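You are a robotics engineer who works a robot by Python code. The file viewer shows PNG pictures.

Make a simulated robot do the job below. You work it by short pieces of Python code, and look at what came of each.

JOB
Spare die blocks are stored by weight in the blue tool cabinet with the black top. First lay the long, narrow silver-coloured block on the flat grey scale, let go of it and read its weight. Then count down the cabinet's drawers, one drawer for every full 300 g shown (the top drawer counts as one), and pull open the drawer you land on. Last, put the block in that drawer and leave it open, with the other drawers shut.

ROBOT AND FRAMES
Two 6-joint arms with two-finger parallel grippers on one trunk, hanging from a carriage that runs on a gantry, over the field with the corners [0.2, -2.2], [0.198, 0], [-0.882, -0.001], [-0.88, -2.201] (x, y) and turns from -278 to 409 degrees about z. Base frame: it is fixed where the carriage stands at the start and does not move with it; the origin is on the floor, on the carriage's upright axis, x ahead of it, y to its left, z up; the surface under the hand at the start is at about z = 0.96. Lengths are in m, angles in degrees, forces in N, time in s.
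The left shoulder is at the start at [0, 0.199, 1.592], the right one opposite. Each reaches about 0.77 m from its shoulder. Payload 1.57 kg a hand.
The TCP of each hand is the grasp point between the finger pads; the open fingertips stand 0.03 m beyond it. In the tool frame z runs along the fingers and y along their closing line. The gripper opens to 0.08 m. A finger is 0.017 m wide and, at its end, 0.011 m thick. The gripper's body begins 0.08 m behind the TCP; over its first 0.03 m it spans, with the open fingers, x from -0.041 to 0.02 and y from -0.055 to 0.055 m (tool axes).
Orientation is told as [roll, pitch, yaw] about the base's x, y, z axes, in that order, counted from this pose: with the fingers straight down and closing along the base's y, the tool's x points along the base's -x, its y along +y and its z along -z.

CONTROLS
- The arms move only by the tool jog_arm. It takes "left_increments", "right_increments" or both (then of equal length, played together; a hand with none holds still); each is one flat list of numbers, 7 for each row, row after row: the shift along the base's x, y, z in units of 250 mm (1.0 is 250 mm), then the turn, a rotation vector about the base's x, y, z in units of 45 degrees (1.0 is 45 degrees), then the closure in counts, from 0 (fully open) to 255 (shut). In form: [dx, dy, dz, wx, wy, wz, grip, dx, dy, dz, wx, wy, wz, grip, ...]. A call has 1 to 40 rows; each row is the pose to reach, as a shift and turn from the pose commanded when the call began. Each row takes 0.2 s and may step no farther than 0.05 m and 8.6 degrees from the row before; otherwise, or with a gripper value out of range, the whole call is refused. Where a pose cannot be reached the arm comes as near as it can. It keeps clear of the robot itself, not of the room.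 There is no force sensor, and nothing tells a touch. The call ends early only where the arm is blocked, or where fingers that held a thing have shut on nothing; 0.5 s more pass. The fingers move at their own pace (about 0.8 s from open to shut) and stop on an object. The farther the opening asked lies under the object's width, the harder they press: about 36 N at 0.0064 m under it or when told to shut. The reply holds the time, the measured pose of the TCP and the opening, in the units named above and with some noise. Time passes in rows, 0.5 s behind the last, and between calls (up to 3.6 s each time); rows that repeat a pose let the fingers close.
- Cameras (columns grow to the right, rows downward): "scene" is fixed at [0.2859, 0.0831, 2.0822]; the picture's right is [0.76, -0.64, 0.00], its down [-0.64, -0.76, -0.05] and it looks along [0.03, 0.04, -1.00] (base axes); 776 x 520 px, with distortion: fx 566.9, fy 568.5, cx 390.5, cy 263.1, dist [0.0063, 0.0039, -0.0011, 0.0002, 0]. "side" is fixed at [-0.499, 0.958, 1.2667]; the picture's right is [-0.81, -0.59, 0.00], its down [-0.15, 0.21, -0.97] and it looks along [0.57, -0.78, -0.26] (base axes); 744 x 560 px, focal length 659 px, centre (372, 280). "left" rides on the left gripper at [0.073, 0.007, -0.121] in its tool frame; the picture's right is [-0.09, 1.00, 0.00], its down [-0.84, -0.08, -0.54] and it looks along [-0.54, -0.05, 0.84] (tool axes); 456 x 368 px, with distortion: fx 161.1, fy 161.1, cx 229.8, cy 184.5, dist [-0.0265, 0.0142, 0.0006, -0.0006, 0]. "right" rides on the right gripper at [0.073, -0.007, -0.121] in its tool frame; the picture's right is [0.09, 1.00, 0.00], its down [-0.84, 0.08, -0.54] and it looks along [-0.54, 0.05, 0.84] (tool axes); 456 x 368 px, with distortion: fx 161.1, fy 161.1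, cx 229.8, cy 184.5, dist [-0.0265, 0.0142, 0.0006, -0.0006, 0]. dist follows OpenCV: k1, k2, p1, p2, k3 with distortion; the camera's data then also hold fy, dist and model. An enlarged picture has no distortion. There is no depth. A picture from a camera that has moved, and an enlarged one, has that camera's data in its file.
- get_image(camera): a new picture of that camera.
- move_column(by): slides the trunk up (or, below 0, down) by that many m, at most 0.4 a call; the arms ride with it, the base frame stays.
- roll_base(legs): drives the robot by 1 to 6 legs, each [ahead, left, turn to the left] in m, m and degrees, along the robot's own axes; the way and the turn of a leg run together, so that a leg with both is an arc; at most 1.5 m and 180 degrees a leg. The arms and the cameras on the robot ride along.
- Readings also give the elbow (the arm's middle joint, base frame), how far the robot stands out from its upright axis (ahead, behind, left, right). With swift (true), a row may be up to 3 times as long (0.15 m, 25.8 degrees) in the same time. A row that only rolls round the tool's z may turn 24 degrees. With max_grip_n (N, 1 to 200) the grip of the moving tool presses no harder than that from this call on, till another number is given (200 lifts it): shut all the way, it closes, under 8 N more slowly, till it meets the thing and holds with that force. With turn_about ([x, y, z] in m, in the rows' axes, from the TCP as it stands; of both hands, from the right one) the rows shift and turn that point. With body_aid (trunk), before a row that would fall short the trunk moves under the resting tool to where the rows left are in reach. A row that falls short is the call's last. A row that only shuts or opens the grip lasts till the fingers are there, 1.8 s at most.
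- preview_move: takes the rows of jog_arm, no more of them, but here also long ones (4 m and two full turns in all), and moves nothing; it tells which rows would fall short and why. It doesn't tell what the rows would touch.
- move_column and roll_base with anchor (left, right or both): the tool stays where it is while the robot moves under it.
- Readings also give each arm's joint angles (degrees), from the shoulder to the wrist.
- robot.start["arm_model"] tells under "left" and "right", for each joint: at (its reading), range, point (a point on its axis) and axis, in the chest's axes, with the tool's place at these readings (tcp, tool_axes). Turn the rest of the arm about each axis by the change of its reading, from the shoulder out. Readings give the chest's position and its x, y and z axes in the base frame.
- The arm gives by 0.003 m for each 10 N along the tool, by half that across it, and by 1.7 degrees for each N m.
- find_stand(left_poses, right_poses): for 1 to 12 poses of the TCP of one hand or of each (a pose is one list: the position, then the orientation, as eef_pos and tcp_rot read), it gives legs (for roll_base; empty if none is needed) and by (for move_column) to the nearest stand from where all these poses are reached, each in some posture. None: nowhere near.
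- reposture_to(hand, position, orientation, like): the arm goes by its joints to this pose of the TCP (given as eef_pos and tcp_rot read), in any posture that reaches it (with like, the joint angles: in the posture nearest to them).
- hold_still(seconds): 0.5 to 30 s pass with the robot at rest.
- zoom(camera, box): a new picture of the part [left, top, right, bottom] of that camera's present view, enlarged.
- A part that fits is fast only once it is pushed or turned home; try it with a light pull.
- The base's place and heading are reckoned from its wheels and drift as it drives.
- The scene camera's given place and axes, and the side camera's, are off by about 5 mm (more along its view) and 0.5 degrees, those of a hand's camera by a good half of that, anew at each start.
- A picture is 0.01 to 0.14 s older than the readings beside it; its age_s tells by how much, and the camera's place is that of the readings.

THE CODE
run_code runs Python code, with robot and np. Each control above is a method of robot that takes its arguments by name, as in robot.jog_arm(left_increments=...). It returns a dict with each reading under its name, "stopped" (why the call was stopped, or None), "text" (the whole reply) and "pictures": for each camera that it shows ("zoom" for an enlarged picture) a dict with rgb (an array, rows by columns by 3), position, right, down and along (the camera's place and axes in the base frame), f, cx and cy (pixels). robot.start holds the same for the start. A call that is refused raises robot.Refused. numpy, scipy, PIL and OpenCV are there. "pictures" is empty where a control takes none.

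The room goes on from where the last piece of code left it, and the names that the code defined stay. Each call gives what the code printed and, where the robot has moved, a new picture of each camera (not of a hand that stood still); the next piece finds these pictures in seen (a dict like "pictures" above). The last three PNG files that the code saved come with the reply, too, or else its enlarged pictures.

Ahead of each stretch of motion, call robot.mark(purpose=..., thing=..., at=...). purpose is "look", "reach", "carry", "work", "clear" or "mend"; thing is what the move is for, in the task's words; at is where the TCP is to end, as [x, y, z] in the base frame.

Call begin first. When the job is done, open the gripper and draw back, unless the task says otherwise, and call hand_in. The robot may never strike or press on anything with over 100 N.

Request:
begin()

```text
The code runs in /workdir/runs/start0.
time: 0.0
left_eef_pos: [0.3209, 0.1988, 1.0008]
left_tcp_rot: [-0.1, -28.5, -0.1]
left_finger_gap: 0.0801
left_joint angles: [0.0, -7.6, 0.0, 83.5, 0.0, -47.3, 0.0]
left_elbow: [-0.0063, 0.1992, 1.2868]
right_eef_pos: [0.3352, 0.0171, 1.0001]
right_tcp_rot: [-0.1, 0.0, -0.1]
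right_finger_gap: 0.0798
right_joint angles: [-32.9, 41.6, 0.0, 13.4, 0.0, -55.0, 32.9]
right_elbow: [0.1896, -0.0781, 1.3862]
trunk travel left (down, up): [-0.591, 0.045]
robot x, y, heading: [-0.0029, 0.0006, 0.2]
stands out: [0.386, 0.094, 0.263, 0.287]
chest position: [-0.0004, -0.0002, 1.592]
chest axes: [[1.0, 0.0, 0.0], [0.0, 1.0, 0.0], [0.0, 0.0, 1.0]]
at 0 s; pictures: scene, right, left, side
```

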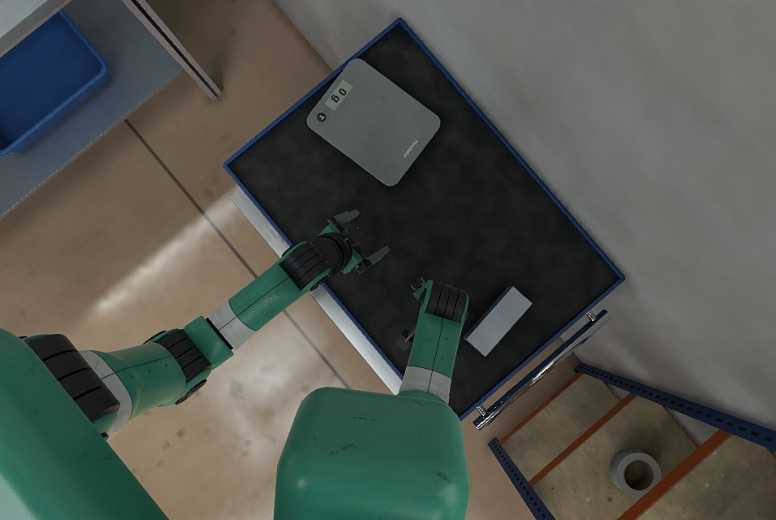

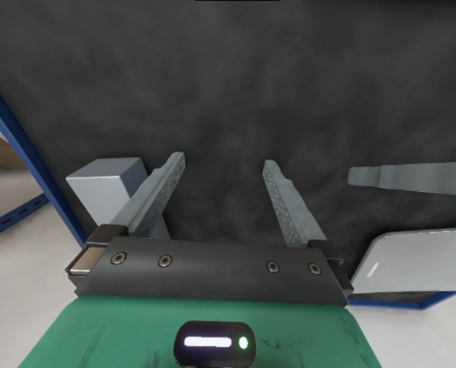

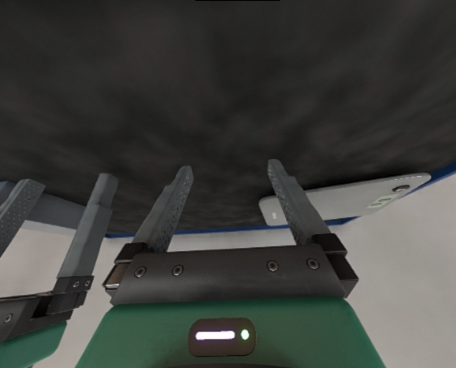

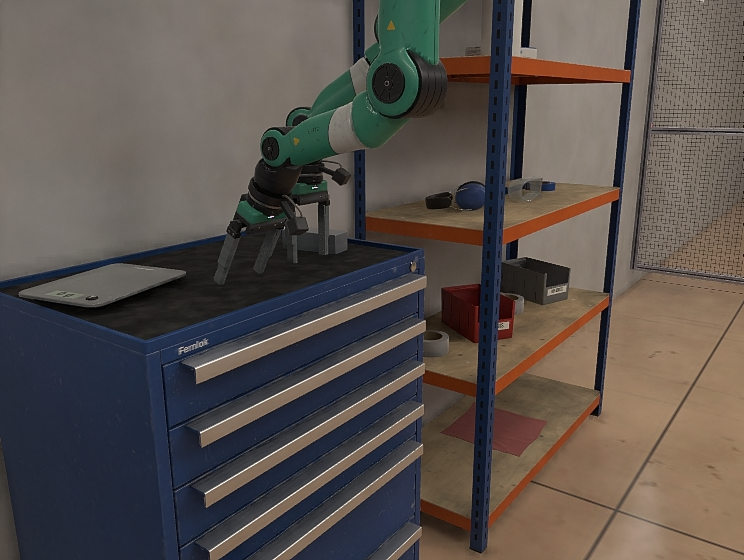

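```python
import json
from PIL import Image
print(robot.start.keys())
print(robot.start['arm_model'])
for k,v in robot.start['pictures'].items():
    print(k,{a:b for a,b in v.items() if a!='rgb'})
z1=robot.zoom(camera='scene',box=[440,265,560,375])
z2=robot.zoom(camera='scene',box=[290,45,450,195])
z3=robot.zoom(camera='side',box=[130,230,450,560])
for z in (z1,z2,z3):
    print({a:b for a,b in z['pictures']['zoom'].items() if a!='rgb'}, z['pictures']['zoom']['rgb'].shape)
```

```text
dict_keys(['stopped', 'text', 'time', 'left_eef_pos', 'left_tcp_rot', 'left_finger_gap', 'left_joint angles', 'left_elbow', 'right_eef_pos', 'right_tcp_rot', 'right_finger_gap', 'right_joint angles', 'right_elbow', 'trunk travel left (down, up)', 'robot x, y, heading', 'stands out', 'chest position', 'chest axes', 'pictures', 'arm_model'])
{'left': {'at': [0.0, -7.59, 0.0, 83.51, 0.0, -47.27, -0.01], 'range': [[-107.0, 107.0], [-66.0, 124.0], [0.0, 0.0], [2.0, 147.0], [-164.0, 164.0], [-55.0, 115.0], [-172.0, 172.0]], 'point': [[0.0, 0.1996, 0.0952], [0.0, 0.1996, 0.0], [-0.012, 0.1996, -0.0901], [-0.0069, 0.1996, -0.3046], [0.0579, 0.1996, -0.3554], [0.213, 0.1996, -0.3943], [0.2466, 0.1996, -0.4557]], 'axis': [[0.0, 0.0, 1.0], [0.0001, -1.0, 0.0], [0.0, 0.0, 0.0], [0.0001, -1.0, 0.0], [-0.9699, 0.0, 0.2433], [0.0001, -1.0, 0.0], [-0.4794, 0.0, 0.8776]], 'slides': [False, False, False, False, False, False, False], 'tcp': [0.3209, 0.1996, -0.5917], 'tool_axes': [[-0.8776, 0.0001, -0.4794], [0.0001, 1.0, 0.0], [0.4794, 0.0, -0.8776]]}, 'right': {'at': [-32.9, 41.62, 0.0, 13.4, 0.0, -55.0, 32.9], 'range': [[-107.0, 107.0], [-66.0, 124.0], [0.0, 0.0], [2.0, 147.0], [-164.0, 164.0], [-55.0, 115.0], [-172.0, 172.0]], 'point': [[0.0, -0.1996, 0.0952], [0.0, -0.1996, 0.0], [0.0507, -0.1668, -0.0679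], [0.1899, -0.0767, -0.2042], [0.2255, -0.0537, -0.2748], [0.3355, 0.0175, -0.3664], [0.3355, 0.0175, -0.4364]], 'axis': [[0.0, 0.0, -1.0], [0.5432, -0.8396, 0.0], [0.0, 0.0, 0.0], [0.5432, -0.8396, 0.0], [0.6879, 0.445, -0.5734], [0.5432, -0.8396, 0.0], [0.0002, 0.0001, -1.0]], 'slides': [False, False, False, False, False, False, False], 'tcp': [0.3356, 0.0175, -0.5914], 'tool_axes': [[-1.0, 0.0, -0.0002], [0.0, 1.0, 0.0001], [0.0002, 0.0001, -1.0]]}}
scene {'position': array([0.2859, 0.0831, 2.0822]), 'right': array([ 0.7644, -0.6448,  0.    ]), 'down': array([-0.644 , -0.7634, -0.0497]), 'along': array([ 0.032 ,  0.038 , -0.9988]), 'f': 566.9, 'cx': 390.5, 'cy': 263.1, 'fy': 568.5, 'dist': array([ 0.0063,  0.0039, -0.0011,  0.0002,  0.    ]), 'model': 'radial', 'age_s': 0.083}
right {'position': array([0.2633, 0.0101, 1.1218]), 'right': array([-9.410e-02,  9.956e-01, -3.000e-04]), 'down': array([0.8363, 0.0792, 0.5425]), 'along': array([ 0.5402,  0.0507, -0.8401]), 'f': 161.1, 'cx': 229.8, 'cy': 184.5, 'fy': 161.1, 'dist': array([-0.0265,  0.0142,  0.0006, -0.0006,  0.    ]), 'model': 'radial', 'age_s': 0.042}
left {'position': array([0.1987, 0.2049, 1.0708]), 'right': array([0.0815, 0.9957, 0.0425]), 'down': array([ 0.4751, -0.0763,  0.8766]), 'along': array([ 0.8762, -0.0513, -0.4793]), 'f': 161.1, 'cx': 229.8, 'cy': 184.5, 'fy': 161.1, 'dist': array([-0.0265,  0.0142,  0.0006, -0.0006,  0.    ]), 'model': 'radial', 'age_s': 0.029}
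side {'position': array([-0.499 ,  0.958 ,  1.2667]), 'right': array([-0.8084, -0.5886,  0.    ]), 'down': array([-0.1528,  0.2098, -0.9657]), 'along': array([ 0.5685, -0.7807, -0.2595]), 'f': 658.8, 'cx': 372.0, 'cy': 280.0, 'age_s': 0.074}
{'position': array([0.2859, 0.0831, 2.0822]), 'right': array([ 0.7644, -0.6448,  0.    ]), 'down': array([-0.644 , -0.7634, -0.0497]), 'along': array([ 0.032 ,  0.038 , -0.9988]), 'f': 2682.2, 'cx': -129.8, 'cy': -8.9, 'age_s': 0.083} (519, 776, 3)
{'position': array([0.2859, 0.0831, 2.0822]), 'right': array([ 0.7644, -0.6448,  0.    ]), 'down': array([-0.644 , -0.7634, -0.0497]), 'along': array([ 0.032 ,  0.038 , -0.9988]), 'f': 1974.8, 'cx': 459.3, 'cy': 755.8, 'age_s': 0.083} (519, 776, 3)
{'position': array([-0.499 ,  0.958 ,  1.2667]), 'right': array([-0.8084, -0.5886,  0.    ]), 'down': array([-0.1528,  0.2098, -0.9657]), 'along': array([ 0.5685, -0.7807, -0.2595]), 'f': 1118.0, 'cx': 511.2, 'cy': 84.8, 'age_s': 0.074} (560, 744, 3)
at 0 s; pictures: 002_zoom.png, 003_zoom.png, 004_zoom.png
```

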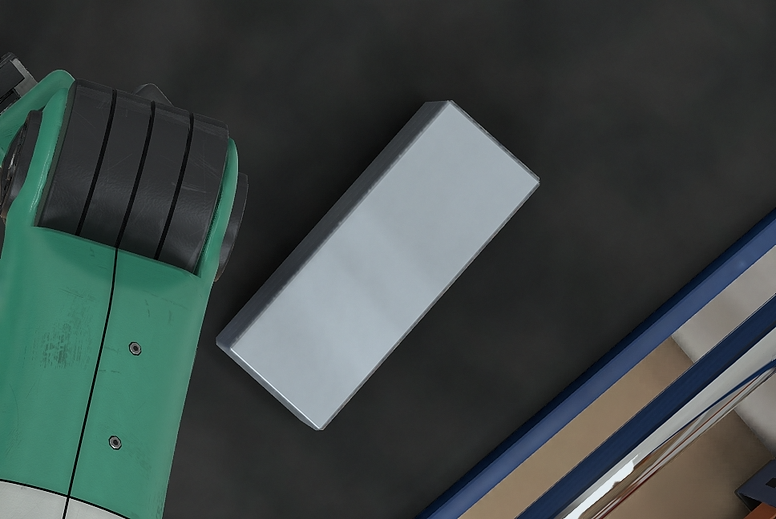

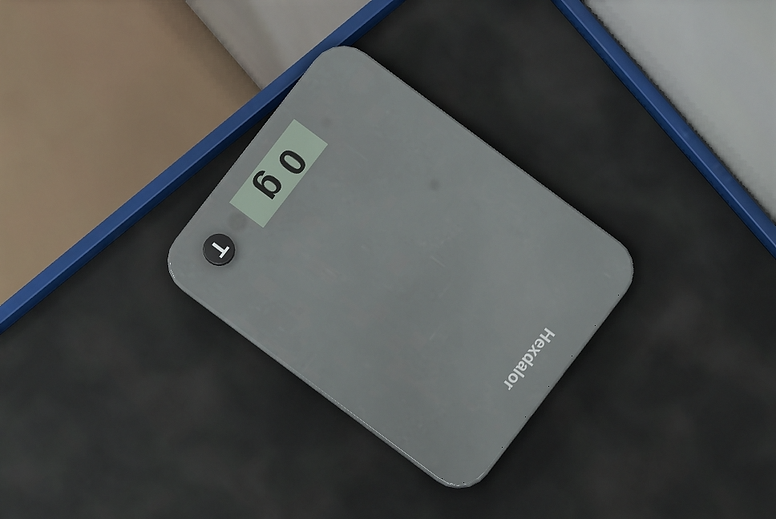

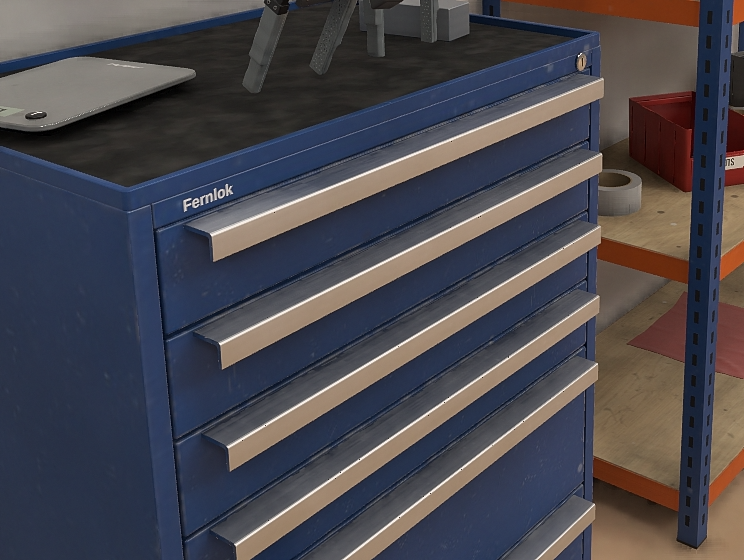

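```python
import cv2
from scipy.spatial.transform import Rotation as Rot
def ray(c,u,v):
    fy=c.get('fy',c['f'])
    if 'dist' in c and c['dist'] is not None:
        K=np.array([[c['f'],0,c['cx']],[0,fy,c['cy']],[0,0,1.]])
        x,y=cv2.undistortPoints(np.array([[[u,v]]],float),K,np.array(c['dist'],float))[0,0]
    else:
        x=(u-c['cx'])/c['f'];y=(v-c['cy'])/fy
    d=np.array(c['along'])+x*np.array(c['right'])+y*np.array(c['down'])
    return np.array(c['position']),d/np.linalg.norm(d)
def onp(c,u,v,val,ax=2):
    o,d=ray(c,u,v);return o+d*(val-o[ax])/d[ax]
def tri(*obs):
    A=np.zeros((3,3));b=np.zeros(3);rs=[]
    for c,u,v in obs:
        o,d=ray(c,u,v);M=np.eye(3)-np.outer(d,d);A+=M;b+=M@o;rs.append((o,M))
    p=np.linalg.solve(A,b)
    return p,[round(float(np.linalg.norm(M@(p-o))),4) for o,M in rs]
def proj(c,p):
    q=np.array(p,float)-c['position'];x=q@c['right']/(q@c['along']);y=q@c['down']/(q@c['along'])
    if 'dist' in c:
        k1,k2,p1,p2,k3=c['dist'];r=x*x+y*y;s=1+k1*r+k2*r*r+k3*r**3
        x,y=x*s+2*p1*x*y+p2*(r+2*x*x),y*s+p1*(r+2*y*y)+2*p2*x*y
    return np.array([c['cx']+c['f']*x,c['cy']+c.get('fy',c['f'])*y])
def zm(cam,box): return robot.zoom(camera=cam,box=box)['pictures']['zoom']
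np.set_printoptions(precision=4,suppress=True)
Z1,Z2,Z3=[z['pictures']['zoom'] for z in (z1,z2,z3)]
S0=robot.start['pictures']
Z4=zm('side',[270,200,394,293])
Z5=zm('side',[10,230,200,340])
Z6=zm('side',[130,330,290,450])
```

```text
at 0 s; pictures: 005_zoom.png, 006_zoom.png, 007_zoom.png
```

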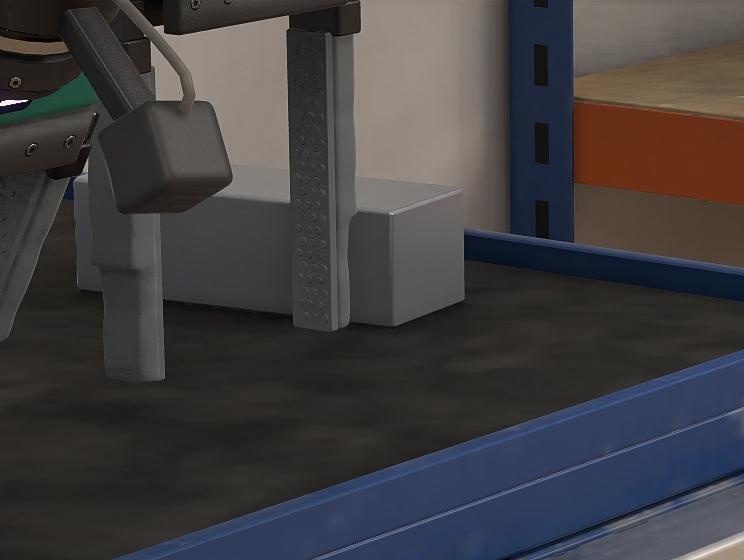

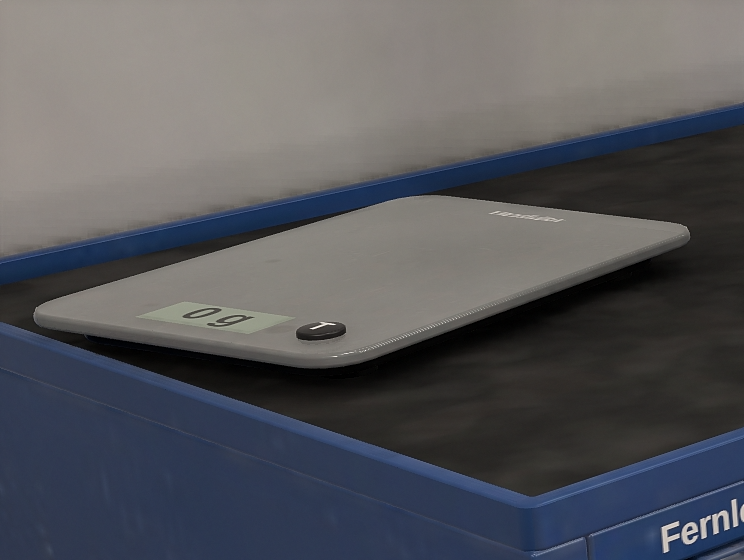

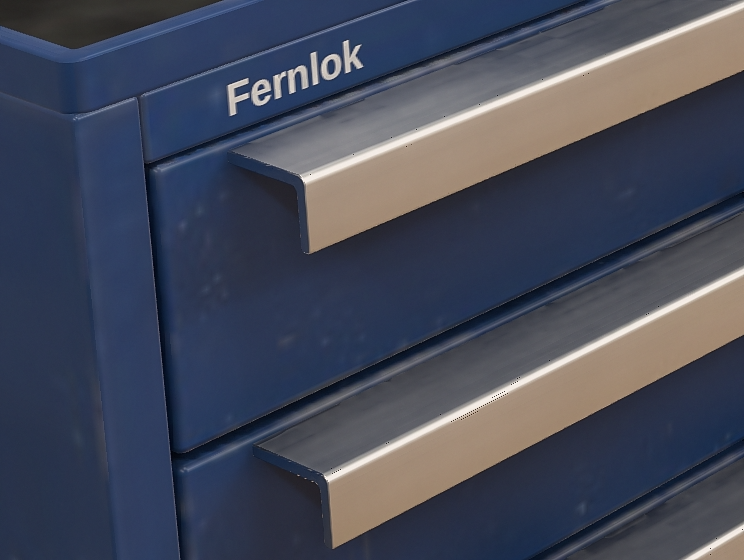

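```python
print('block near-left top', tri((Z1,231,348),(Z4,391,213)))
print('block near-right top', tri((Z1,322,429),(Z4,462,190)))
print('block near-left bottom', tri((Z1,217,343),(Z4,394,326)))
print('block far-left top', tri((Z1,449,101),(Z4,76,176)))
print('T button', tri((Z2,219,249),(Z5,321,327)))
print('disp', tri((Z2,294,120),(Z5,136,317)), tri((Z2,328,145),(Z5,183,302)), tri((Z2,263,227),(Z5,295,317)), tri((Z2,229,202),(Z5,249,334)))
print('logo', tri((Z2,530,359),(Z5,527,216)))
Z7=zm('scene',[205,140,335,240])
Z8=zm('scene',[390,340,520,440])
Z9=zm('side',[350,230,474,323])
```

```text
block near-left top (array([ 0.3418, -0.0753,  1.0045]), [0.0042, 0.0042])
block near-right top (array([ 0.3486, -0.1232,  1.0044]), [0.0042, 0.0042])
block near-left bottom (array([ 0.3409, -0.0756,  0.965 ]), [0.0046, 0.0046])
block far-left top (array([ 0.4721, -0.0568,  1.0055]), [0.0038, 0.0038])
T button (array([0.4035, 0.4335, 0.9829]), [0.0024, 0.0024])
disp (array([0.4838, 0.4639, 0.9802]), [0.0023, 0.0023]) (array([0.4896, 0.4409, 0.9799]), [0.0027, 0.0027]) (array([0.4309, 0.4279, 0.9808]), [0.0025, 0.0025]) (array([0.4252, 0.451 , 0.9805]), [0.0021, 0.0021])
logo (array([0.4981, 0.273 , 0.9806]), [0.003, 0.003])
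at 0 s; pictures: 008_zoom.png, 009_zoom.png, 010_zoom.png
```

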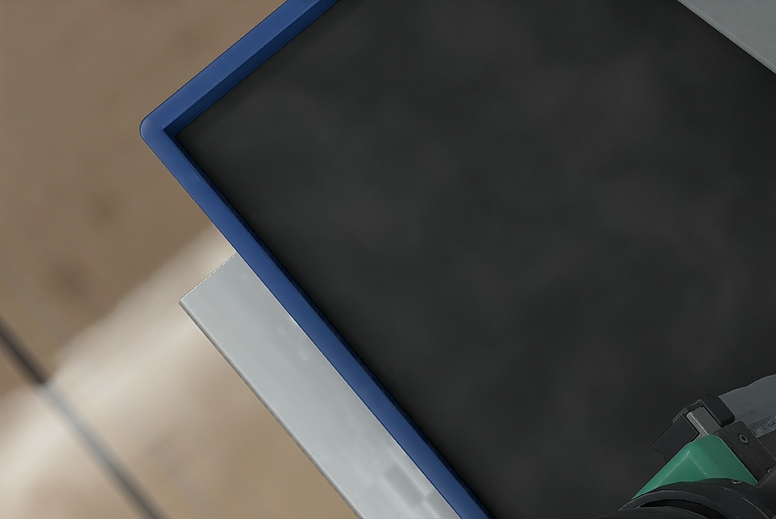

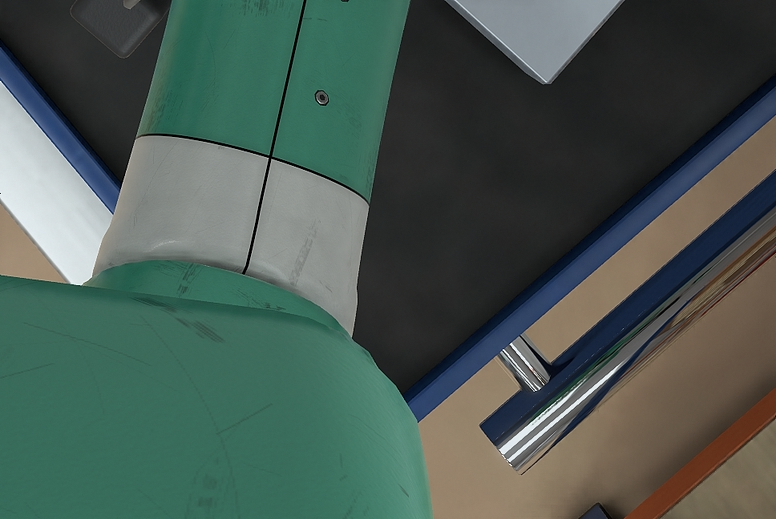

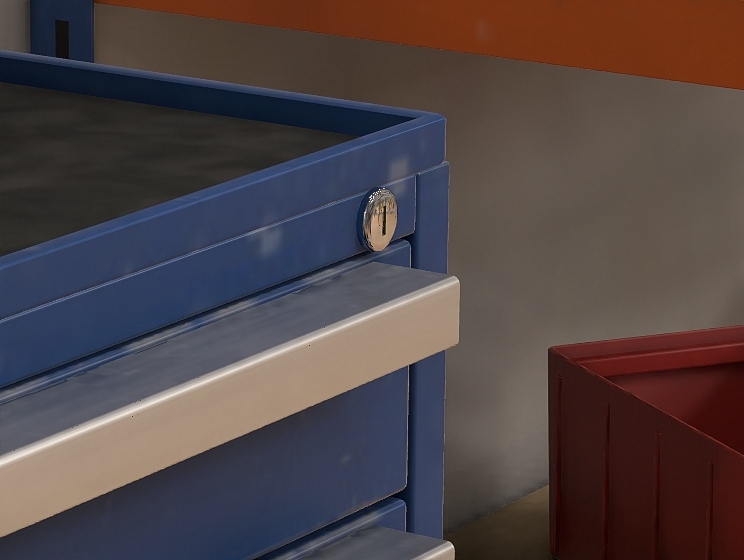

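```python
R0=np.diag([-1.,1,-1])
def Rm(rpy): return Rot.from_euler('xyz',rpy,degrees=True).as_matrix()@R0
def rpy_of(R): return Rot.from_matrix(R@R0.T).as_euler('xyz',degrees=True)
st=robot.start
pr=np.array(st['right_eef_pos']);Rr=Rm(st['right_tcp_rot'])
pl=np.array(st['left_eef_pos']);Rl=Rm(st['left_tcp_rot'])
print(Rl)
for t in [(-.0085,-.04,.03),(.0085,-.04,.03),(-.0085,.051,.03),(.0085,.051,.03),(.0085,.04,.03)]:
    print(t,proj(Z4,pr+Rr@t), proj(S0['right'],pr+Rr@t))
Z10=zm('scene',[310,195,410,275])
Z11=zm('side',[195,215,319,308])
for t in [(-.0085,-.04,.03),(.0085,-.04,.03),(-.0085,.051,.03),(.0085,.051,.03),(-.0085,.04,.03),(.0085,.04,.03)]:
    print(t,proj(Z10,pl+Rl@t), proj(Z11,pl+Rl@t))
Z12=zm('right',[40,130,200,260])
print('rim corner',tri((Z7,143,130),(Z6,70,60)),'rail1 corner',tri((Z7,180,302),(Z6,304,177)))
```

```text
[[-0.8788  0.0026  0.4772]
 [ 0.0015  1.     -0.0026]
 [-0.4772 -0.0015 -0.8788]]
(-0.0085, -0.04, 0.03) [301.6406 336.8575] [191.3325 167.6725]
(0.0085, -0.04, 0.03) [340.6965 343.6372] [190.7931 152.4392]
(-0.0085, 0.051, 0.03) [114.3876 389.4228] [276.119 174.86 ]
(0.0085, 0.051, 0.03) [154.2133 397.0002] [280.2384 160.4852]
(0.0085, 0.04, 0.03) [177.8796 390.228 ] [269.7506 159.5164]
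(-0.0085, -0.04, 0.03) [568.7917 310.9008] [357.3029 330.4904]
(0.0085, -0.04, 0.03) [531.0077 344.96  ] [394.1685 364.3315]
(-0.0085, 0.051, 0.03) [374.2575  79.7564] [120.1116 395.1793]
(0.0085, 0.051, 0.03) [337.9217 115.2819] [157.9706 431.5778]
(-0.0085, 0.04, 0.03) [397.7055 107.6171] [150.3853 386.9228]
(0.0085, 0.04, 0.03) [361.1956 142.9665] [188.1268 422.9922]
rim corner (array([0.1949, 0.4892, 0.9723]), [0.0031, 0.0031]) rail1 corner (array([0.1595, 0.4419, 0.9309]), [0.0031, 0.0031])
at 0 s; pictures: 011_zoom.png, 012_zoom.png, 013_zoom.png
```

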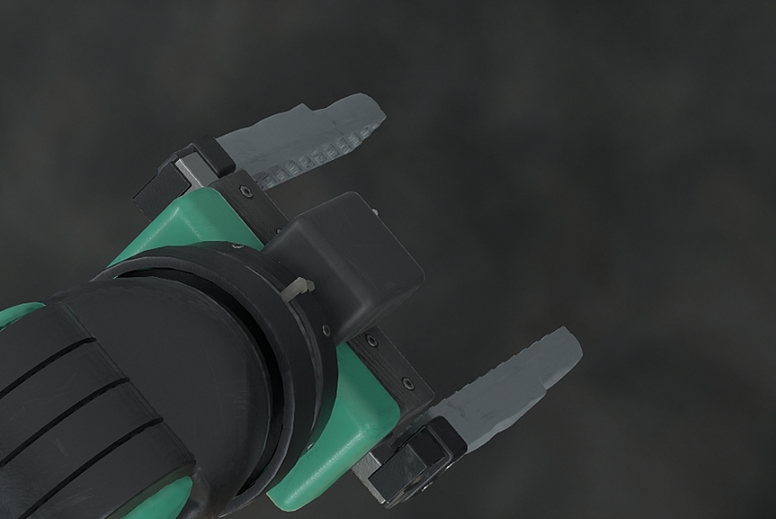

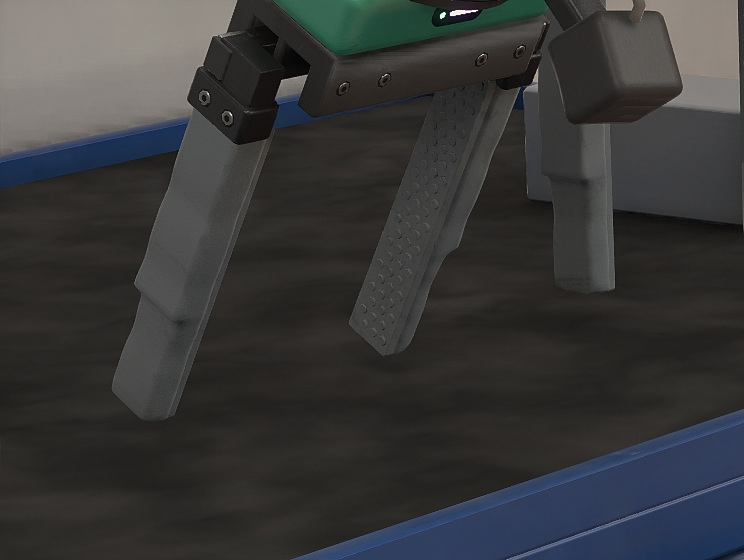

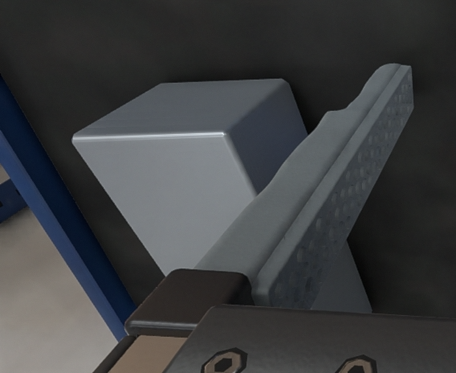

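```python
def fitrot(obs):
    a=[];b=[]
    for c,u,v,p in obs:
        o,d=ray(c,u,v);a.append(d);q=p-o;b.append(q/np.linalg.norm(q))
    w=np.mean([np.cross(x,y) for x,y in zip(a,b)],0)
    return Rot.from_rotvec(w).as_matrix()
CR={}
CR['side']=fitrot([(Z4,293,326,pr+Rr@(-.0085,-.04,.03)),(Z4,333,331,pr+Rr@(.0085,-.04,.03)),(Z11,349,321,pl+Rl@(-.0085,-.04,.03)),(Z11,385,355,pl+Rl@(.0085,-.04,.03))])
CR['scene']=fitrot([(Z10,563,325,pl+Rl@(-.0085,-.04,.03)),(Z10,386,116,pl+Rl@(-.0085,.04,.03))])
def fx(c):
    n='scene' if c['position'][2]>2 else 'side'
    d=dict(c)
    for k in('right','down','along'): d[k]=CR[n]@c[k]
    return d
z1_,z2_,z3_,z4_,z5_,z6_,z7_,z8_,z9_=[fx(z) for z in (Z1,Z2,Z3,Z4,Z5,Z6,Z7,Z8,Z9)]
print('block near-left top', tri((z1_,231,348),(z4_,391,213)), tri((z1_,231,348),(z4_,391,213),(Z12,224,134)))
print('block near-right top', tri((z1_,322,429),(z4_,462,190)),tri((z1_,322,429),(z4_,462,190),(Z12,72,139)))
print('block near-left bottom', tri((z1_,217,343),(z4_,394,326)),tri((z1_,217,343),(z4_,394,326),(Z12,287,79)))
print('block far-left top', tri((z1_,449,101),(z4_,76,176)))
print('T button', tri((z2_,219,249),(z5_,321,327)))
print('disp', tri((z2_,294,120),(z5_,136,317)), tri((z2_,328,145),(z5_,183,302)), tri((z2_,263,227),(z5_,295,317)), tri((z2_,229,202),(z5_,249,334)))
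print('logo', tri((z2_,530,359),(z5_,527,216)))
print('rim corner',tri((z7_,143,130),(z6_,70,60)),'rail1 corner',tri((z7_,180,302),(z6_,304,177)))
B=np.array([onp(z1_,u,v,1.001) for u,v in [(229,348),(322,431),(541,181),(449,99)]]);print(B,B.mean(0))
print('len',np.linalg.norm(B[3]-B[0]),np.linalg.norm(B[1]-B[0]),'yaw',np.degrees(np.arctan2(*(B[3]-B[0]+B[2]-B[1])[[1,0]])))
SC=np.array([onp(z2_,u,v,0.977) for u,v in [(157,272),(464,498),(645,260),(337,34)]]);print(SC,SC.mean(0))
sc=fx(S0['scene'])
print('top corners',[onp(sc,u,v,0.97) for u,v in [(223,164),(400,17),(626,278)]], onp(z8_,418,422,.97),onp(z8_,113,214,.97),onp(z8_,0,80,.97),onp(z7_,463,518,.97))
print('rail edge',onp(z7_,180,302,.927),onp(z7_,356,518,.927),onp(z8_,0,203,.927),onp(z8_,68,283,.927))
```

```text
block near-left top (array([ 0.3437, -0.0771,  1.    ]), [0.0011, 0.0011]) (array([ 0.3432, -0.0782,  1.0004]), [0.0005, 0.0021, 0.0021])
block near-right top (array([ 0.3505, -0.1253,  0.9997]), [0.001, 0.001]) (array([ 0.3498, -0.1259,  1.0002]), [0.0001, 0.002, 0.002])
block near-left bottom (array([ 0.3429, -0.0775,  0.9604]), [0.0014, 0.0014]) (array([ 0.3424, -0.0782,  0.9604]), [0.0007, 0.0022, 0.0016])
block far-left top (array([ 0.4747, -0.0589,  1.0009]), [0.0005, 0.0005])
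T button (array([0.4065, 0.4328, 0.98  ]), [0.0006, 0.0006])
disp (array([0.4871, 0.4632, 0.9773]), [0.0009, 0.0009]) (array([0.4929, 0.4401, 0.977 ]), [0.0004, 0.0004]) (array([0.4339, 0.4272, 0.9779]), [0.0006, 0.0006]) (array([0.4282, 0.4504, 0.9776]), [0.001, 0.001])
logo (array([0.5011, 0.2719, 0.9772]), [0.0003, 0.0003])
rim corner (array([0.1975, 0.4888, 0.9695]), [0.0004, 0.0004]) rail1 corner (array([0.1619, 0.4415, 0.9278]), [0.0002, 0.0002])
[[ 0.3422 -0.0772  1.001 ]
 [ 0.3491 -0.1263  1.001 ]
 [ 0.4816 -0.1075  1.001 ]
 [ 0.4748 -0.0586  1.001 ]] [ 0.4119 -0.0924  1.001 ]
len 0.13396225169543993 0.049619070981353194 yaw 8.0344376240629
[[0.3718 0.4468 0.977 ]
 [0.4215 0.2356 0.977 ]
 [0.5881 0.2735 0.977 ]
 [0.5385 0.4867 0.977 ]] [0.48   0.3607 0.977 ]
top corners [array([0.1986, 0.4897, 0.97  ]), array([0.6581, 0.4905, 0.97  ]), array([ 0.6598, -0.194 ,  0.97  ])] [ 0.2324 -0.1952  0.97  ] [ 0.1952 -0.0635  0.97  ] [0.195  0.0017 0.97  ] [0.1958 0.2958 0.97  ]
rail edge [0.1616 0.4416 0.927 ] [0.1603 0.3311 0.927 ] [ 0.161  -0.0377  0.927 ] [ 0.1613 -0.0781  0.927 ]
at 0 s; pictures: none, as the robot has not moved
```

```python
yE=0.4415
print('rail1 profile',[onp(z6_,u,v,yE,1) for u,v in [(229,152),(304,177),(309,253),(302,251),(231,162)]])
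print('rail2 profile',[onp(z6_,u,v,yE,1) for u,v in [(254,446),(328,476),(332,548)]])
print('rails',[onp(z3_,u,v,yE,1) for u,v in [(211,234),(219,343),(227,446),(235,545)]])
print('far ends',[onp(z3_,u,v,0.161,0) for u,v in [(603,79),(601,154),(600,226),(599,296),(597,363),(594,504)]])
sd=fx(S0['side'])
print('shelf upright foot',onp(sd,479,552,0), 'top', tri((sd,500,60),(sc,497,447)))
print('shelf in scene',[onp(sc,u,v,0) for u,v in [(493,441),(580,367)]])
AM=robot.start['arm_model']
from scipy.optimize import least_squares
def fk(h,q,allp=False):
    m=AM[h];R=np.eye(3);t=np.zeros(3);P=[]
    for i in range(7):
        p=np.array(m['point'][i]);P.append(R@p+t)
        a=np.array(m['axis'][i])
        if np.linalg.norm(a)<.5: continue
        Ri=Rot.from_rotvec(a/np.linalg.norm(a)*np.radians(q[i]-m['at'][i])).as_matrix()
        t=t+R@(p-Ri@p);R=R@Ri
    out=(R@np.array(m['tcp'])+t,R@np.array(m['tool_axes']).T)
    return out+(np.array(P),) if allp else out
IDX=[0,1,3,4,5,6]
def ik(h,p,R,chest,q0):
    rg=np.array(AM[h]['range'])[IDX]
    def full(x):
        q=np.zeros(7);q[IDX]=x;return q
    def f(x):
        a,b=fk(h,full(x));return np.r_[(a+chest-p)*10,Rot.from_matrix(b@R.T).as_rotvec()]
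    r=least_squares(f,np.clip(np.array(q0)[IDX],rg[:,0]+.01,rg[:,1]-.01),bounds=(rg[:,0],rg[:,1]),x_scale=50)
    return full(r.x),np.linalg.norm(r.fun),np.min(np.minimum(r.x-rg[:,0],rg[:,1]-r.x))
ql=st['left_joint angles'];qr=st['right_joint angles']
np.set_printoptions(precision=3,suppress=True,linewidth=160)
for tilt in (20,25,30):
  for cz in (1.52,1.50,1.48):
    print(tilt,cz)
    for p,yaw in [((.406,-.093,.997),8),((.406,-.093,1.06),8),((.479,.338,1.014),13),((.479,.338,1.07),13)]:
        q,e,m=ik('left',np.array(p),Rm([0,-tilt,yaw]),np.array([0,0,cz]),ql);print('   ',q.round(0),round(e,3),round(m,1))
```

```text
rail1 profile [array([0.1953, 0.4415, 0.9274]), array([0.1623, 0.4415, 0.9277]), array([0.1626, 0.4415, 0.9044]), array([0.1656, 0.4415, 0.9042]), array([0.1947, 0.4415, 0.9244])]
rail2 profile [array([0.1948, 0.4415, 0.8338]), array([0.1615, 0.4415, 0.8344]), array([0.1621, 0.4415, 0.8109])]
rails [array([0.1629, 0.4415, 0.9275]), array([0.163 , 0.4415, 0.834 ]), array([0.1627, 0.4415, 0.7408]), array([0.1619, 0.4415, 0.6465])]
far ends [array([ 0.161 , -0.137 ,  0.9279]), array([ 0.161 , -0.1364,  0.8349]), array([ 0.161 , -0.138 ,  0.7416]), array([ 0.161 , -0.1395,  0.6475]), array([ 0.161 , -0.1384,  0.5551]), array([ 0.161 , -0.1391,  0.3485])]
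shelf upright foot [ 0.2127 -0.556   0.    ] top (array([ 0.1713, -0.2107,  1.3257]), [0.1034, 0.1034])
shelf in scene [array([ 0.2291, -0.5666,  0.    ]), array([ 0.6441, -0.5703,  0.    ])]
20 1.52
    [-42.  49.   0.  14. -20. -51.  61.] 0.019 4.2
    [-42.  21.   0.  70. -18. -55.  52.] 0.44 0.0
    [ 17.  28.   0.  55.   2. -55.  -4.] 0.17 0.0
    [ 17.  17.   0.  79.   1. -55.  -4.] 0.381 0.0
20 1.5
    [-43.  56.   0.   2. -21. -49.  64.] 0.023 0.0
    [-42.  18.   0.  77. -18. -55.  51.] 0.503 0.0
    [ 17.  23.   0.  66.   1. -55.  -4.] 0.258 0.0
    [ 17.  15.   0.  84.   1. -55.  -4.] 0.44 0.0
20 1.48
    [-42.  27.   0.  58. -19. -55.  55.] 0.353 0.0
    [-42.  15.   0.  83. -17. -55.  50.] 0.561 0.0
    [ 17.  19.   0.  73.   1. -55.  -4.] 0.329 0.0
    [ 17.  13.   0.  89.   1. -55.  -4.] 0.495 0.0
25 1.52
    [-44.  44.   0.  22. -25. -53.  65.] 0.0 1.8
    [-44.  20.   0.  70. -23. -55.  55.] 0.385 0.0
    [ 17.  25.   0.  60.   2. -55.  -4.] 0.098 0.0
    [ 17.  16.   0.  80.   2. -55.  -4.] 0.298 0.0
25 1.5
    [-45.  55.   0.   2. -28. -48.  71.] 0.051 0.0
    [-43.  17.   0.  77. -22. -55.  53.] 0.447 0.0
    [ 17.  21.   0.  68.   2. -55.  -4.] 0.179 0.0
    [ 17.  14.   0.  85.   2. -55.  -4.] 0.357 0.0
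25 1.48
    [-44.  25.   0.  59. -24. -55.  58.] 0.301 0.0
    [-43.  15.   0.  83. -22. -55.  52.] 0.503 0.0
    [ 17.  18.   0.  75.   2. -55.  -4.] 0.248 0.0
    [ 17.  13.   0.  90.   2. -55.  -4.] 0.412 0.0
30 1.52
    [-46.  40.   0.  29. -30. -54.  69.] 0.0 1.0
    [-45.  20.   0.  70. -27. -55.  58.] 0.332 0.0
    [ 17.  23.   0.  63.   2. -55.  -5.] 0.023 0.0
    [ 17.  16.   0.  81.   2. -55.  -4.] 0.216 0.0
30 1.5
    [-47.  48.   0.  17. -33. -55.  73.] 0.086 0.0
    [-45.  17.   0.  77. -27. -55.  56.] 0.392 0.0
    [ 17.  20.   0.  70.   2. -55.  -5.] 0.099 0.0
    [ 17.  14.   0.  86.   2. -55.  -4.] 0.274 0.0
30 1.48
    [-46.  25.   0.  59. -29. -55.  62.] 0.25 0.0
    [-45.  15.   0.  82. -26. -55.  54.] 0.447 0.0
    [ 17.  17.   0.  76.   2. -55.  -4.] 0.167 0.0
    [ 17.  12.   0.  91.   2. -55.  -4.] 0.328 0.0
at 0 s; pictures: none, as the robot has not moved
```

```python
for tilt in (35,40,45):
  for cz in (1.55,1.53,1.51,1.49):
    print(tilt,cz)
    for p,yaw in [((.403,-.0937,.994),8),((.403,-.0937,1.05),8),((.476,.338,1.011),13),((.476,.338,1.06),13)]:
        q,e,m=ik('left',np.array(p),Rm([0,-tilt,yaw]),np.array([0,0,cz]),[0,20,0,60,0,-40,0]);print('   ',q.round(0),round(e,3),round(m,1))
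print('cam centre in Z4',proj(z4_,S0['right']['position']))
for u,v in [(118,212),(182,212),(232,180),(100,135),(152,100),(212,103)]:
    print(Rr.T@(onp(z4_,u,v,.01+.014,1)-pr), Rr.T@(onp(z4_,u,v,.01-.014,1)-pr))
for p,o in [((.12,-.30,1.03),(0,-35,0)),((.10,-.32,1.02),(0,-30,0)),((.15,-.32,1.03),(0,-30,-20)),((.12,-.32,1.03),(0,-30,-40))]:
    print(ik('right',np.array(p),Rm(o),np.array([0,0,1.592]),[0,0,0,80,0,-40,0]))
Z13=zm('side',[330,0,744,560])
Z14=zm('scene',[440,270,776,520])
```

```text
35 1.55
    [-47.  41.   0.  14. -43. -39.  84.] 0.093 12.4
    [-48.  30.   0.  47. -36. -55.  70.] 0.135 0.0
    [ 17.  22.   0.  54.   4. -42.  -6.] 0.0 13.3
    [ 17.  19.   0.  71.   3. -55.  -5.] 0.01 0.0
35 1.53
    [-48.  43.   0.  14. -42. -44.  84.] 0.012 10.5
    [-48.  23.   0.  61. -34. -55.  65.] 0.22 0.0
    [ 17.  21.   0.  62.   3. -48.  -6.] 0.0 7.2
    [ 17.  17.   0.  77.   3. -55.  -5.] 0.076 0.0
35 1.51
    [-49.  37.   0.  33. -37. -55.  74.] 0.028 0.0
    [-47.  19.   0.  70. -33. -55.  62.] 0.286 0.0
    [ 17.  20.   0.  69.   3. -53.  -5.] 0.0 1.6
    [ 17.  14.   0.  83.   3. -55.  -5.] 0.137 0.0
35 1.49
    [-48.  28.   0.  51. -35. -55.  69.] 0.155 0.0
    [-47.  17.   0.  76. -32. -55.  59.] 0.344 0.0
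    [ 17.  18.   0.  75.   3. -55.  -5.] 0.047 0.0
    [ 17.  13.   0.  88.   3. -55.  -5.] 0.194 0.0
40 1.55
    [-49.  40.   0.  14. -51. -38.  92.] 0.103 12.4
    [-50.  29.   0.  47. -42. -55.  75.] 0.092 0.0
    [ 18.  20.   0.  56.   5. -35.  -8.] 0.0 19.6
    [ 18.  16.   0.  73.   4. -49.  -6.] 0.0 5.5
40 1.53
    [-50.  42.   0.  14. -50. -44.  91.] 0.021 11.2
    [-49.  23.   0.  60. -39. -55.  70.] 0.174 0.0
    [ 18.  18.   0.  64.   4. -42.  -7.] 0.0 13.5
    [ 18.  16.   0.  79.   4. -55.  -6.] 0.0 0.4
40 1.51
    [-50.  34.   0.  36. -42. -55.  79.] 0.0 0.3
    [-49.  19.   0.  68. -38. -55.  66.] 0.238 0.0
    [ 18.  17.   0.  70.   4. -47.  -6.] 0.0 7.9
    [ 17.  14.   0.  84.   3. -55.  -5.] 0.054 0.0
40 1.49
    [-50.  28.   0.  50. -41. -55.  74.] 0.111 0.0
    [-48.  17.   0.  75. -37. -55.  63.] 0.294 0.0
    [ 18.  16.   0.  76.   4. -52.  -6.] 0.0 2.7
    [ 17.  12.   0.  88.   3. -55.  -5.] 0.11 0.0
45 1.55
    [-50.  38.   0.  14. -59. -38. 100.] 0.124 12.4
    [-52.  29.   0.  44. -48. -55.  81.] 0.052 0.0
    [ 18.  17.   0.  56.   7. -28. -10.] 0.0 26.7
    [ 18.  14.   0.  74.   5. -43.  -7.] 0.0 12.5
45 1.53
    [-51.  40.   0.  14. -58. -43.  99.] 0.04 11.6
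    [-51.  23.   0.  57. -45. -55.  75.] 0.133 0.0
    [ 18.  15.   0.  64.   6. -35.  -8.] 0.0 20.5
    [ 18.  13.   0.  79.   5. -48.  -6.] 0.0 7.4
45 1.51
    [-52.  34.   0.  32. -50. -53.  87.] 0.0 2.4
    [-50.  20.   0.  66. -44. -55.  71.] 0.195 0.0
    [ 18.  14.   0.  71.   5. -40.  -7.] 0.0 14.9
    [ 18.  13.   0.  85.   4. -53.  -6.] 0.0 2.4
45 1.49
    [-52.  28.   0.  47. -47. -55.  80.] 0.071 0.0
    [-50.  17.   0.  73. -42. -55.  67.] 0.248 0.0
    [ 18.  13.   0.  77.   5. -45.  -7.] 0.0 9.6
    [ 18.  12.   0.  89.   4. -55.  -6.] 0.027 0.0
cam centre in Z4 [ 413.253 -102.557]
[-0.042  0.007 -0.013] [-0.069 -0.021 -0.005]
[-0.014  0.007 -0.016] [-0.04  -0.021 -0.008]
[ 0.008  0.007 -0.029] [-0.017 -0.021 -0.022]
[-0.049  0.007 -0.037] [-0.076 -0.021 -0.03 ]
[-0.026  0.007 -0.051] [-0.052 -0.021 -0.045]
[-0.     0.007 -0.053] [-0.025 -0.021 -0.046]
(array([ 74.121, -36.362,   0.   , 107.081,  31.027, -55.   , -85.41 ]), np.float64(0.21732928827303669), np.float64(2.6076918402395677e-12))
(array([ 78.176, -34.347,   0.   , 105.376,  25.793, -55.   , -86.72 ]), np.float64(0.25543235235773587), np.float64(1.907096702780109e-11))
(array([ 61.625, -30.862,   0.   , 106.693,  23.94 , -54.938, -51.889]), np.float64(4.204753174031888e-07), np.float64(0.062398580121289626))
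(array([ 54.903, -36.766,   0.   , 108.762,  10.799, -43.342, -20.877]), np.float64(8.425688064298534e-11), np.float64(11.658280183603374))
at 0 s; pictures: 014_zoom.png, 015_zoom.png
```

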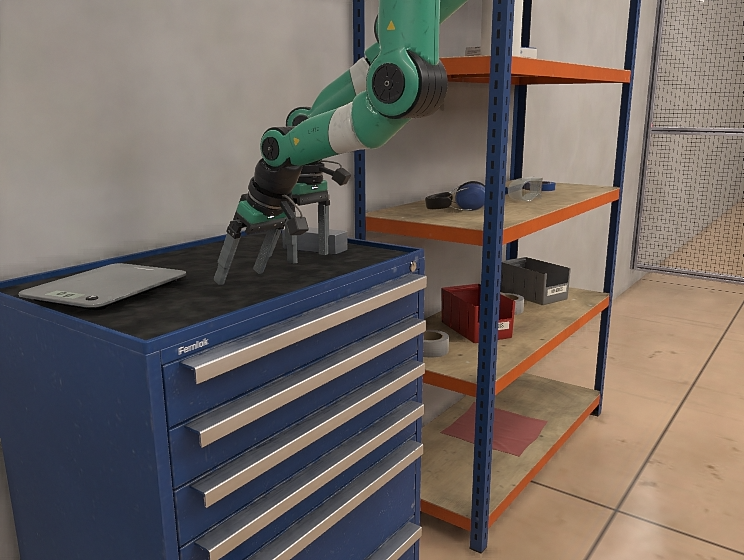

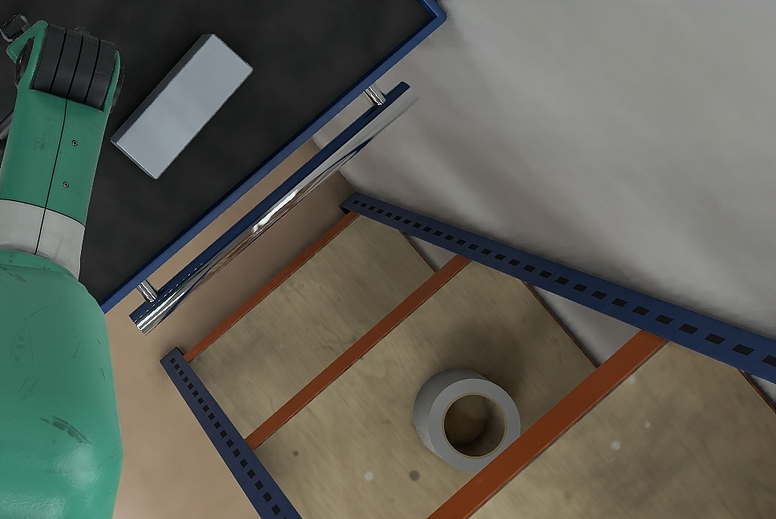

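```python
for u,v in [(118,212),(182,212),(232,180),(100,135),(152,100),(212,103)]:
    print(Rl.T@(onp(z4_,u,v,.206+.014,1)-pl), Rl.T@(onp(z4_,u,v,.206-.014,1)-pl))
m=AM['left'];P=np.array(m['point'])
L1=np.linalg.norm(P[3]-P[1]);L2=np.linalg.norm(P[5]-P[3]);L3=np.linalg.norm(np.array(m['tcp'])-P[5])
a1=np.degrees(np.arctan2((P[3]-P[1])[0],-(P[3]-P[1])[2]))-m['at'][1]
a2=np.degrees(np.arctan2((P[5]-P[3])[0],-(P[5]-P[3])[2]))-m['at'][1]-m['at'][3]
print(L1,L2,L3,a1,a2)
def quick(p,R,S):
    w=np.array(p)-L3*R[:,2]-S;r=np.hypot(*w[:2]);az=np.arctan2(w[1],w[0]);d=np.linalg.norm(w)
    if d>L1+L2: return -1,99
    b=np.arccos((d*d-L1*L1-L2*L2)/(2*L1*L2));u=np.arctan2(r,-w[2])-np.arctan2(L2*np.sin(b),L1+L2*np.cos(b))
    f=u+b-np.radians(a2);fa=np.array([np.sin(f)*np.cos(az),np.sin(f)*np.sin(az),-np.cos(f)])
    return L1+L2-d,np.degrees(np.arccos(fa@R[:,2]))
for sx in (0,.03,.06,.09,.12):
  res=[]
  for sy in np.arange(0,.201,.02):
    for cz in (1.592,1.57,1.55,1.53,1.51):
      for tilt in (30,35,40,45):
        S=np.array([sx,sy,cz])
        o=[quick(p,Rm([0,-tilt,yaw]),S) for p,yaw in [((.403,-.0937,.994),8),((.39,-.0937,1.045),8),((.476,.338,1.011),13),((.476,.338,1.05),13)]]
        mr=min(a for a,b in o);mw=55-max(b for a,b in o)
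        res.append((round(min(mr*500,mw),1),round(sy,2),cz,tilt,round(mr,3),round(mw,1)))
  res.sort(reverse=True);print(sx,np.array(res[:3]),np.array([r for r in res if r[2]==1.592][:3]))
```

```text
[ 0.081  0.021 -0.118] [ 0.061 -0.007 -0.099]
[ 0.099  0.021 -0.131] [ 0.08  -0.007 -0.112]
[ 0.109  0.021 -0.148] [ 0.091 -0.007 -0.13 ]
[ 0.067  0.021 -0.133] [ 0.047 -0.007 -0.114]
[ 0.078  0.021 -0.151] [ 0.058 -0.007 -0.133]
[ 0.095  0.021 -0.162] [ 0.076 -0.007 -0.144]
0.3046781416511529 0.237491262997189 0.22496481947184546 6.29232016637669 -8.111170681669861
0 [[-4.6    0.1    1.55  45.     0.005 -4.6  ]
 [-5.4    0.12   1.55  45.     0.012 -5.4  ]
 [-5.7    0.16   1.55  45.     0.    -5.7  ]] [[-500.       0.2      1.592   45.      -1.     -44.   ]
 [-500.       0.2      1.592   40.      -1.     -44.   ]
 [-500.       0.2      1.592   35.      -1.     -44.   ]]
0.03 [[-4.3    0.1    1.57  45.     0.008 -4.3  ]
 [-5.2    0.12   1.57  45.     0.015 -5.2  ]
 [-5.5    0.06   1.55  45.     0.006 -5.5  ]] [[  -8.2      0.14     1.592   30.       0.001   -8.2  ]
 [-500.       0.2      1.592   45.      -1.     -44.   ]
 [-500.       0.2      1.592   40.      -1.     -44.   ]]
0.06 [[-3.8    0.1    1.592 45.     0.006 -3.8  ]
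 [-4.1    0.02   1.55  45.     0.002 -4.1  ]
 [-4.8    0.12   1.592 45.     0.01  -4.8  ]] [[-3.8    0.1    1.592 45.     0.006 -3.8  ]
 [-4.8    0.12   1.592 45.     0.01  -4.8  ]
 [-4.8    0.08   1.592 40.     0.    -4.8  ]]
0.09 [[-3.4    0.02   1.57  45.     0.001 -3.4  ]
 [-3.9    0.     1.55  45.     0.005 -3.9  ]
 [-4.5    0.06   1.592 45.     0.004 -4.5  ]] [[-4.5    0.06   1.592 45.     0.004 -4.5  ]
 [-6.4    0.08   1.592 45.     0.012 -6.4  ]
 [-6.6    0.06   1.592 40.     0.006 -6.6  ]]
0.12 [[-3.8    0.     1.57  45.     0.002 -3.8  ]
 [-6.3    0.     1.57  40.     0.004 -6.3  ]
 [-6.4    0.04   1.592 45.     0.006 -6.4  ]] [[-6.4    0.04   1.592 45.     0.006 -6.4  ]
 [-7.9    0.04   1.592 40.     0.009 -7.9  ]
 [-8.     0.02   1.592 35.     0.    -8.   ]]
at 0 s; pictures: none, as the robot has not moved
```

```python
for sx in (0,.02,.04):
  res=[]
  for sy in np.arange(0,.201,.02):
    for cz in (1.592,1.57,1.56,1.55,1.54,1.53,1.52,1.51):
      for tilt in (30,35,40):
        S=np.array([sx,sy,cz])
        o=[quick(p,Rm([0,-tilt-dt,yaw]),S) for p,yaw,dt in [((.403,-.0937,.994),8,0),((.403,-.0937,1.0),8,0),((.395,-.0937,1.04),4,12),((.476,.338,1.011),13,0),((.476,.338,1.04),13,5)]]
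        mr=min(a for a,b in o);mw=55-max(b for a,b in o)
        res.append((round(min(mr*500,mw),1),round(sy,2),cz,tilt,round(mr,3),round(mw,1)))
  res.sort(reverse=True);print(sx);print(np.array(res[:6]))
print('side bar',onp(z8_,480,425,.88),onp(z8_,522,474,.88))
```

```text
0
[[ 3.4    0.12   1.55  40.     0.012  3.4  ]
 [ 3.3    0.14   1.56  40.     0.007  4.4  ]
 [ 2.5    0.14   1.55  40.     0.014  2.5  ]
 [ 2.5    0.12   1.56  40.     0.005  5.2  ]
 [ 2.3    0.1    1.55  40.     0.005  4.1  ]
 [ 2.     0.16   1.55  40.     0.004  2.   ]]
0.02
[[ 4.2    0.12   1.57  40.     0.01   4.2  ]
 [ 3.8    0.1    1.56  40.     0.01   3.8  ]
 [ 3.2    0.14   1.57  40.     0.008  3.2  ]
 [ 2.4    0.12   1.56  40.     0.017  2.4  ]
 [ 1.9    0.12   1.57  35.     0.008  1.9  ]
 [ 1.9    0.08   1.55  40.     0.009  1.9  ]]
0.04
[[ 3.     0.08   1.57  40.     0.006  4.2  ]
 [ 2.7    0.1    1.57  40.     0.014  2.7  ]
 [ 2.5    0.12   1.592 40.     0.005  5.1  ]
 [ 2.2    0.06   1.56  40.     0.004  2.9  ]
 [ 2.1    0.12   1.592 35.     0.004  3.6  ]
 [ 1.9    0.14   1.592 35.     0.004  2.9  ]]
side bar [ 0.246 -0.235  0.88 ] [ 0.247 -0.26   0.88 ]
at 0 s; pictures: none, as the robot has not moved
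```

```python
from scipy.interpolate import PchipInterpolator, CubicSpline
CMD={'left':[pl.copy(),Rm([0,-28.6,0]),0],'right':[pr.copy(),Rm([0,0,0]),0]}
def path(h,wps,vmax=.04,wmax=7.,n=None,start=None):
    """wps: (pos, R, grip). smooth curve from the commanded pose, eased in and out"""
    p0,Rs,g0=start or CMD[h]
    K=[np.r_[p0,0,0,0,g0]]+[np.r_[p,Rot.from_matrix(R@Rs.T).as_rotvec(degrees=True),g] for p,R,g in wps]
    K=np.array(K,float)
    def cost(A):
        r=Rot.from_rotvec(A[:,3:6],degrees=True)
        return np.maximum(np.linalg.norm(np.diff(A[:,:3],axis=0),axis=1)/vmax,np.degrees((r[1:]*r[:-1].inv()).magnitude())/wmax)+1e-6
    s=np.r_[0,np.cumsum(cost(K))];f=PchipInterpolator(s,K)
    ss=np.linspace(0,s[-1],600);c=np.r_[0,np.cumsum(cost(f(ss)))]
    N=n or int(np.ceil(c[-1]+2))
    ta=min(2.,N/2);t=np.linspace(0,N,N*50+1);v=np.minimum(1,np.minimum(t,N-t)/ta);x=np.cumsum(v);x/=x[-1]
    A=f(np.interp(x[50::50]*c[-1],c,ss))
    return [(a[:3],Rot.from_rotvec(a[3:6],degrees=True).as_matrix()@Rs,float(np.clip(a[6],0,255))) for a in A]
def rows(h,P):
    p0,Rs,_=CMD[h];o=[]
    for p,R,g in P: o+=list((p-p0)/.25)+list(Rot.from_matrix(R@Rs.T).as_rotvec(degrees=True)/45)+[int(round(g))]
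    return [float(x) for x in o]
LAST=robot.start
def show(r):
    print(r['text'])
def go(left=None,right=None,**kw):
    global LAST
    a={}
    if left: a['left_increments']=rows('left',left)
    if right: a['right_increments']=rows('right',right)
    r=robot.jog_arm(**a,**kw);LAST=r
    for h,P in (('left',left),('right',right)):
        if P:
            CMD[h]=list(P[-1]) if not r['stopped'] else [np.array(r[h+'_eef_pos']),Rm(r[h+'_tcp_rot']),P[-1][2]]
    show(r);return r
def pre(left=None,right=None):
    a={}
    if left: a['left_increments']=rows('left',left)
    if right: a['right_increments']=rows('right',right)
    print(robot.preview_move(**a)['text'])
def chk(h,P,chest,q,every=1):
    for i,(p,R,g) in enumerate(P):
        q,e,m=ik(h,p,R,np.array(chest),q)
        if i%every==0 or e>.002 or i==len(P)-1: print(i,p,rpy_of(R).round(0),q.round(0),round(e,3),round(m,1))
    return q
PR=path('right',[((.318,.008,1.022),Rm([0,-10,0]),0),((.23,-.11,1.03),Rm([0,-27,5]),0),((.16,-.22,1.02),Rm([0,-30,0]),0)])
chk('right',PR,[0,0,1.592],qr)
pre(right=PR)
pre(left=[(np.array([.476,.338,1.011]),Rm([0,-25,13]),0)])
```

```text
0 [0.333 0.017 1.004] [ 0. -2.  0.] [-34.  47.   0.   2.  -1. -49.  34.] 0.027 0.0
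1 [0.325 0.013 1.017] [ 0. -7.  0.] [-36.  48.   0.   2.  -6. -52.  40.] 0.162 0.0
2 [ 0.308 -0.001  1.024] [  0. -13.   0.] [-40.  47.   0.   2. -13. -55.  49.] 0.345 0.0
3 [ 0.284 -0.03   1.027] [  0. -19.   2.] [-43.  43.   0.   2. -24. -55.  60.] 0.567 0.0
4 [ 0.263 -0.061  1.029] [  0. -23.   4.] [-49.  38.   0.   2. -38. -55.  77.] 0.758 0.0
5 [ 0.242 -0.093  1.03 ] [  0. -26.   5.] [-58.  28.   0.   2. -60. -55. 108.] 0.908 0.0
6 [ 0.22  -0.124  1.03 ] [ -0. -28.   5.] [-65.  15.   0.   2. -89. -55. 145.] 1.009 0.0
7 [ 0.199 -0.156  1.028] [ -0. -29.   4.] [-22. -30.   0. 106. -11. -49.  23.] 0.0 5.8
8 [ 0.179 -0.188  1.025] [ -0. -30.   2.] [ -6. -35.   0. 107.  -3. -42.   5.] 0.0 12.5
9 [ 0.165 -0.212  1.021] [ -0. -30.   1.] [ 15. -37.   0. 106.  12. -41. -22.] 0.0 13.9
10 [ 0.16 -0.22  1.02] [ -0. -30.   0.] [ 23. -37.   0. 106.  17. -42. -33.] 0.0 12.6
right hand would fall short: row 1, 2, 3, 4, 5, 6, 7, 8, 9, 10, 11 (row 1: joint 3 at its end (1 is at the shoulder); short by 0.003 m and 1.0 degrees; another posture of the arm reaches the last pose; with body_aid the robot looks for a place from which the rows are in reach)
left hand would fall short: row 1 (row 1: the arm is stretched; short by 0.012 m and 1.0 degrees; the last pose is in reach with the trunk moved by -0.05 m; with body_aid the robot looks for a place from which the rows are in reach)
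at 0 s; pictures: scene, side
```

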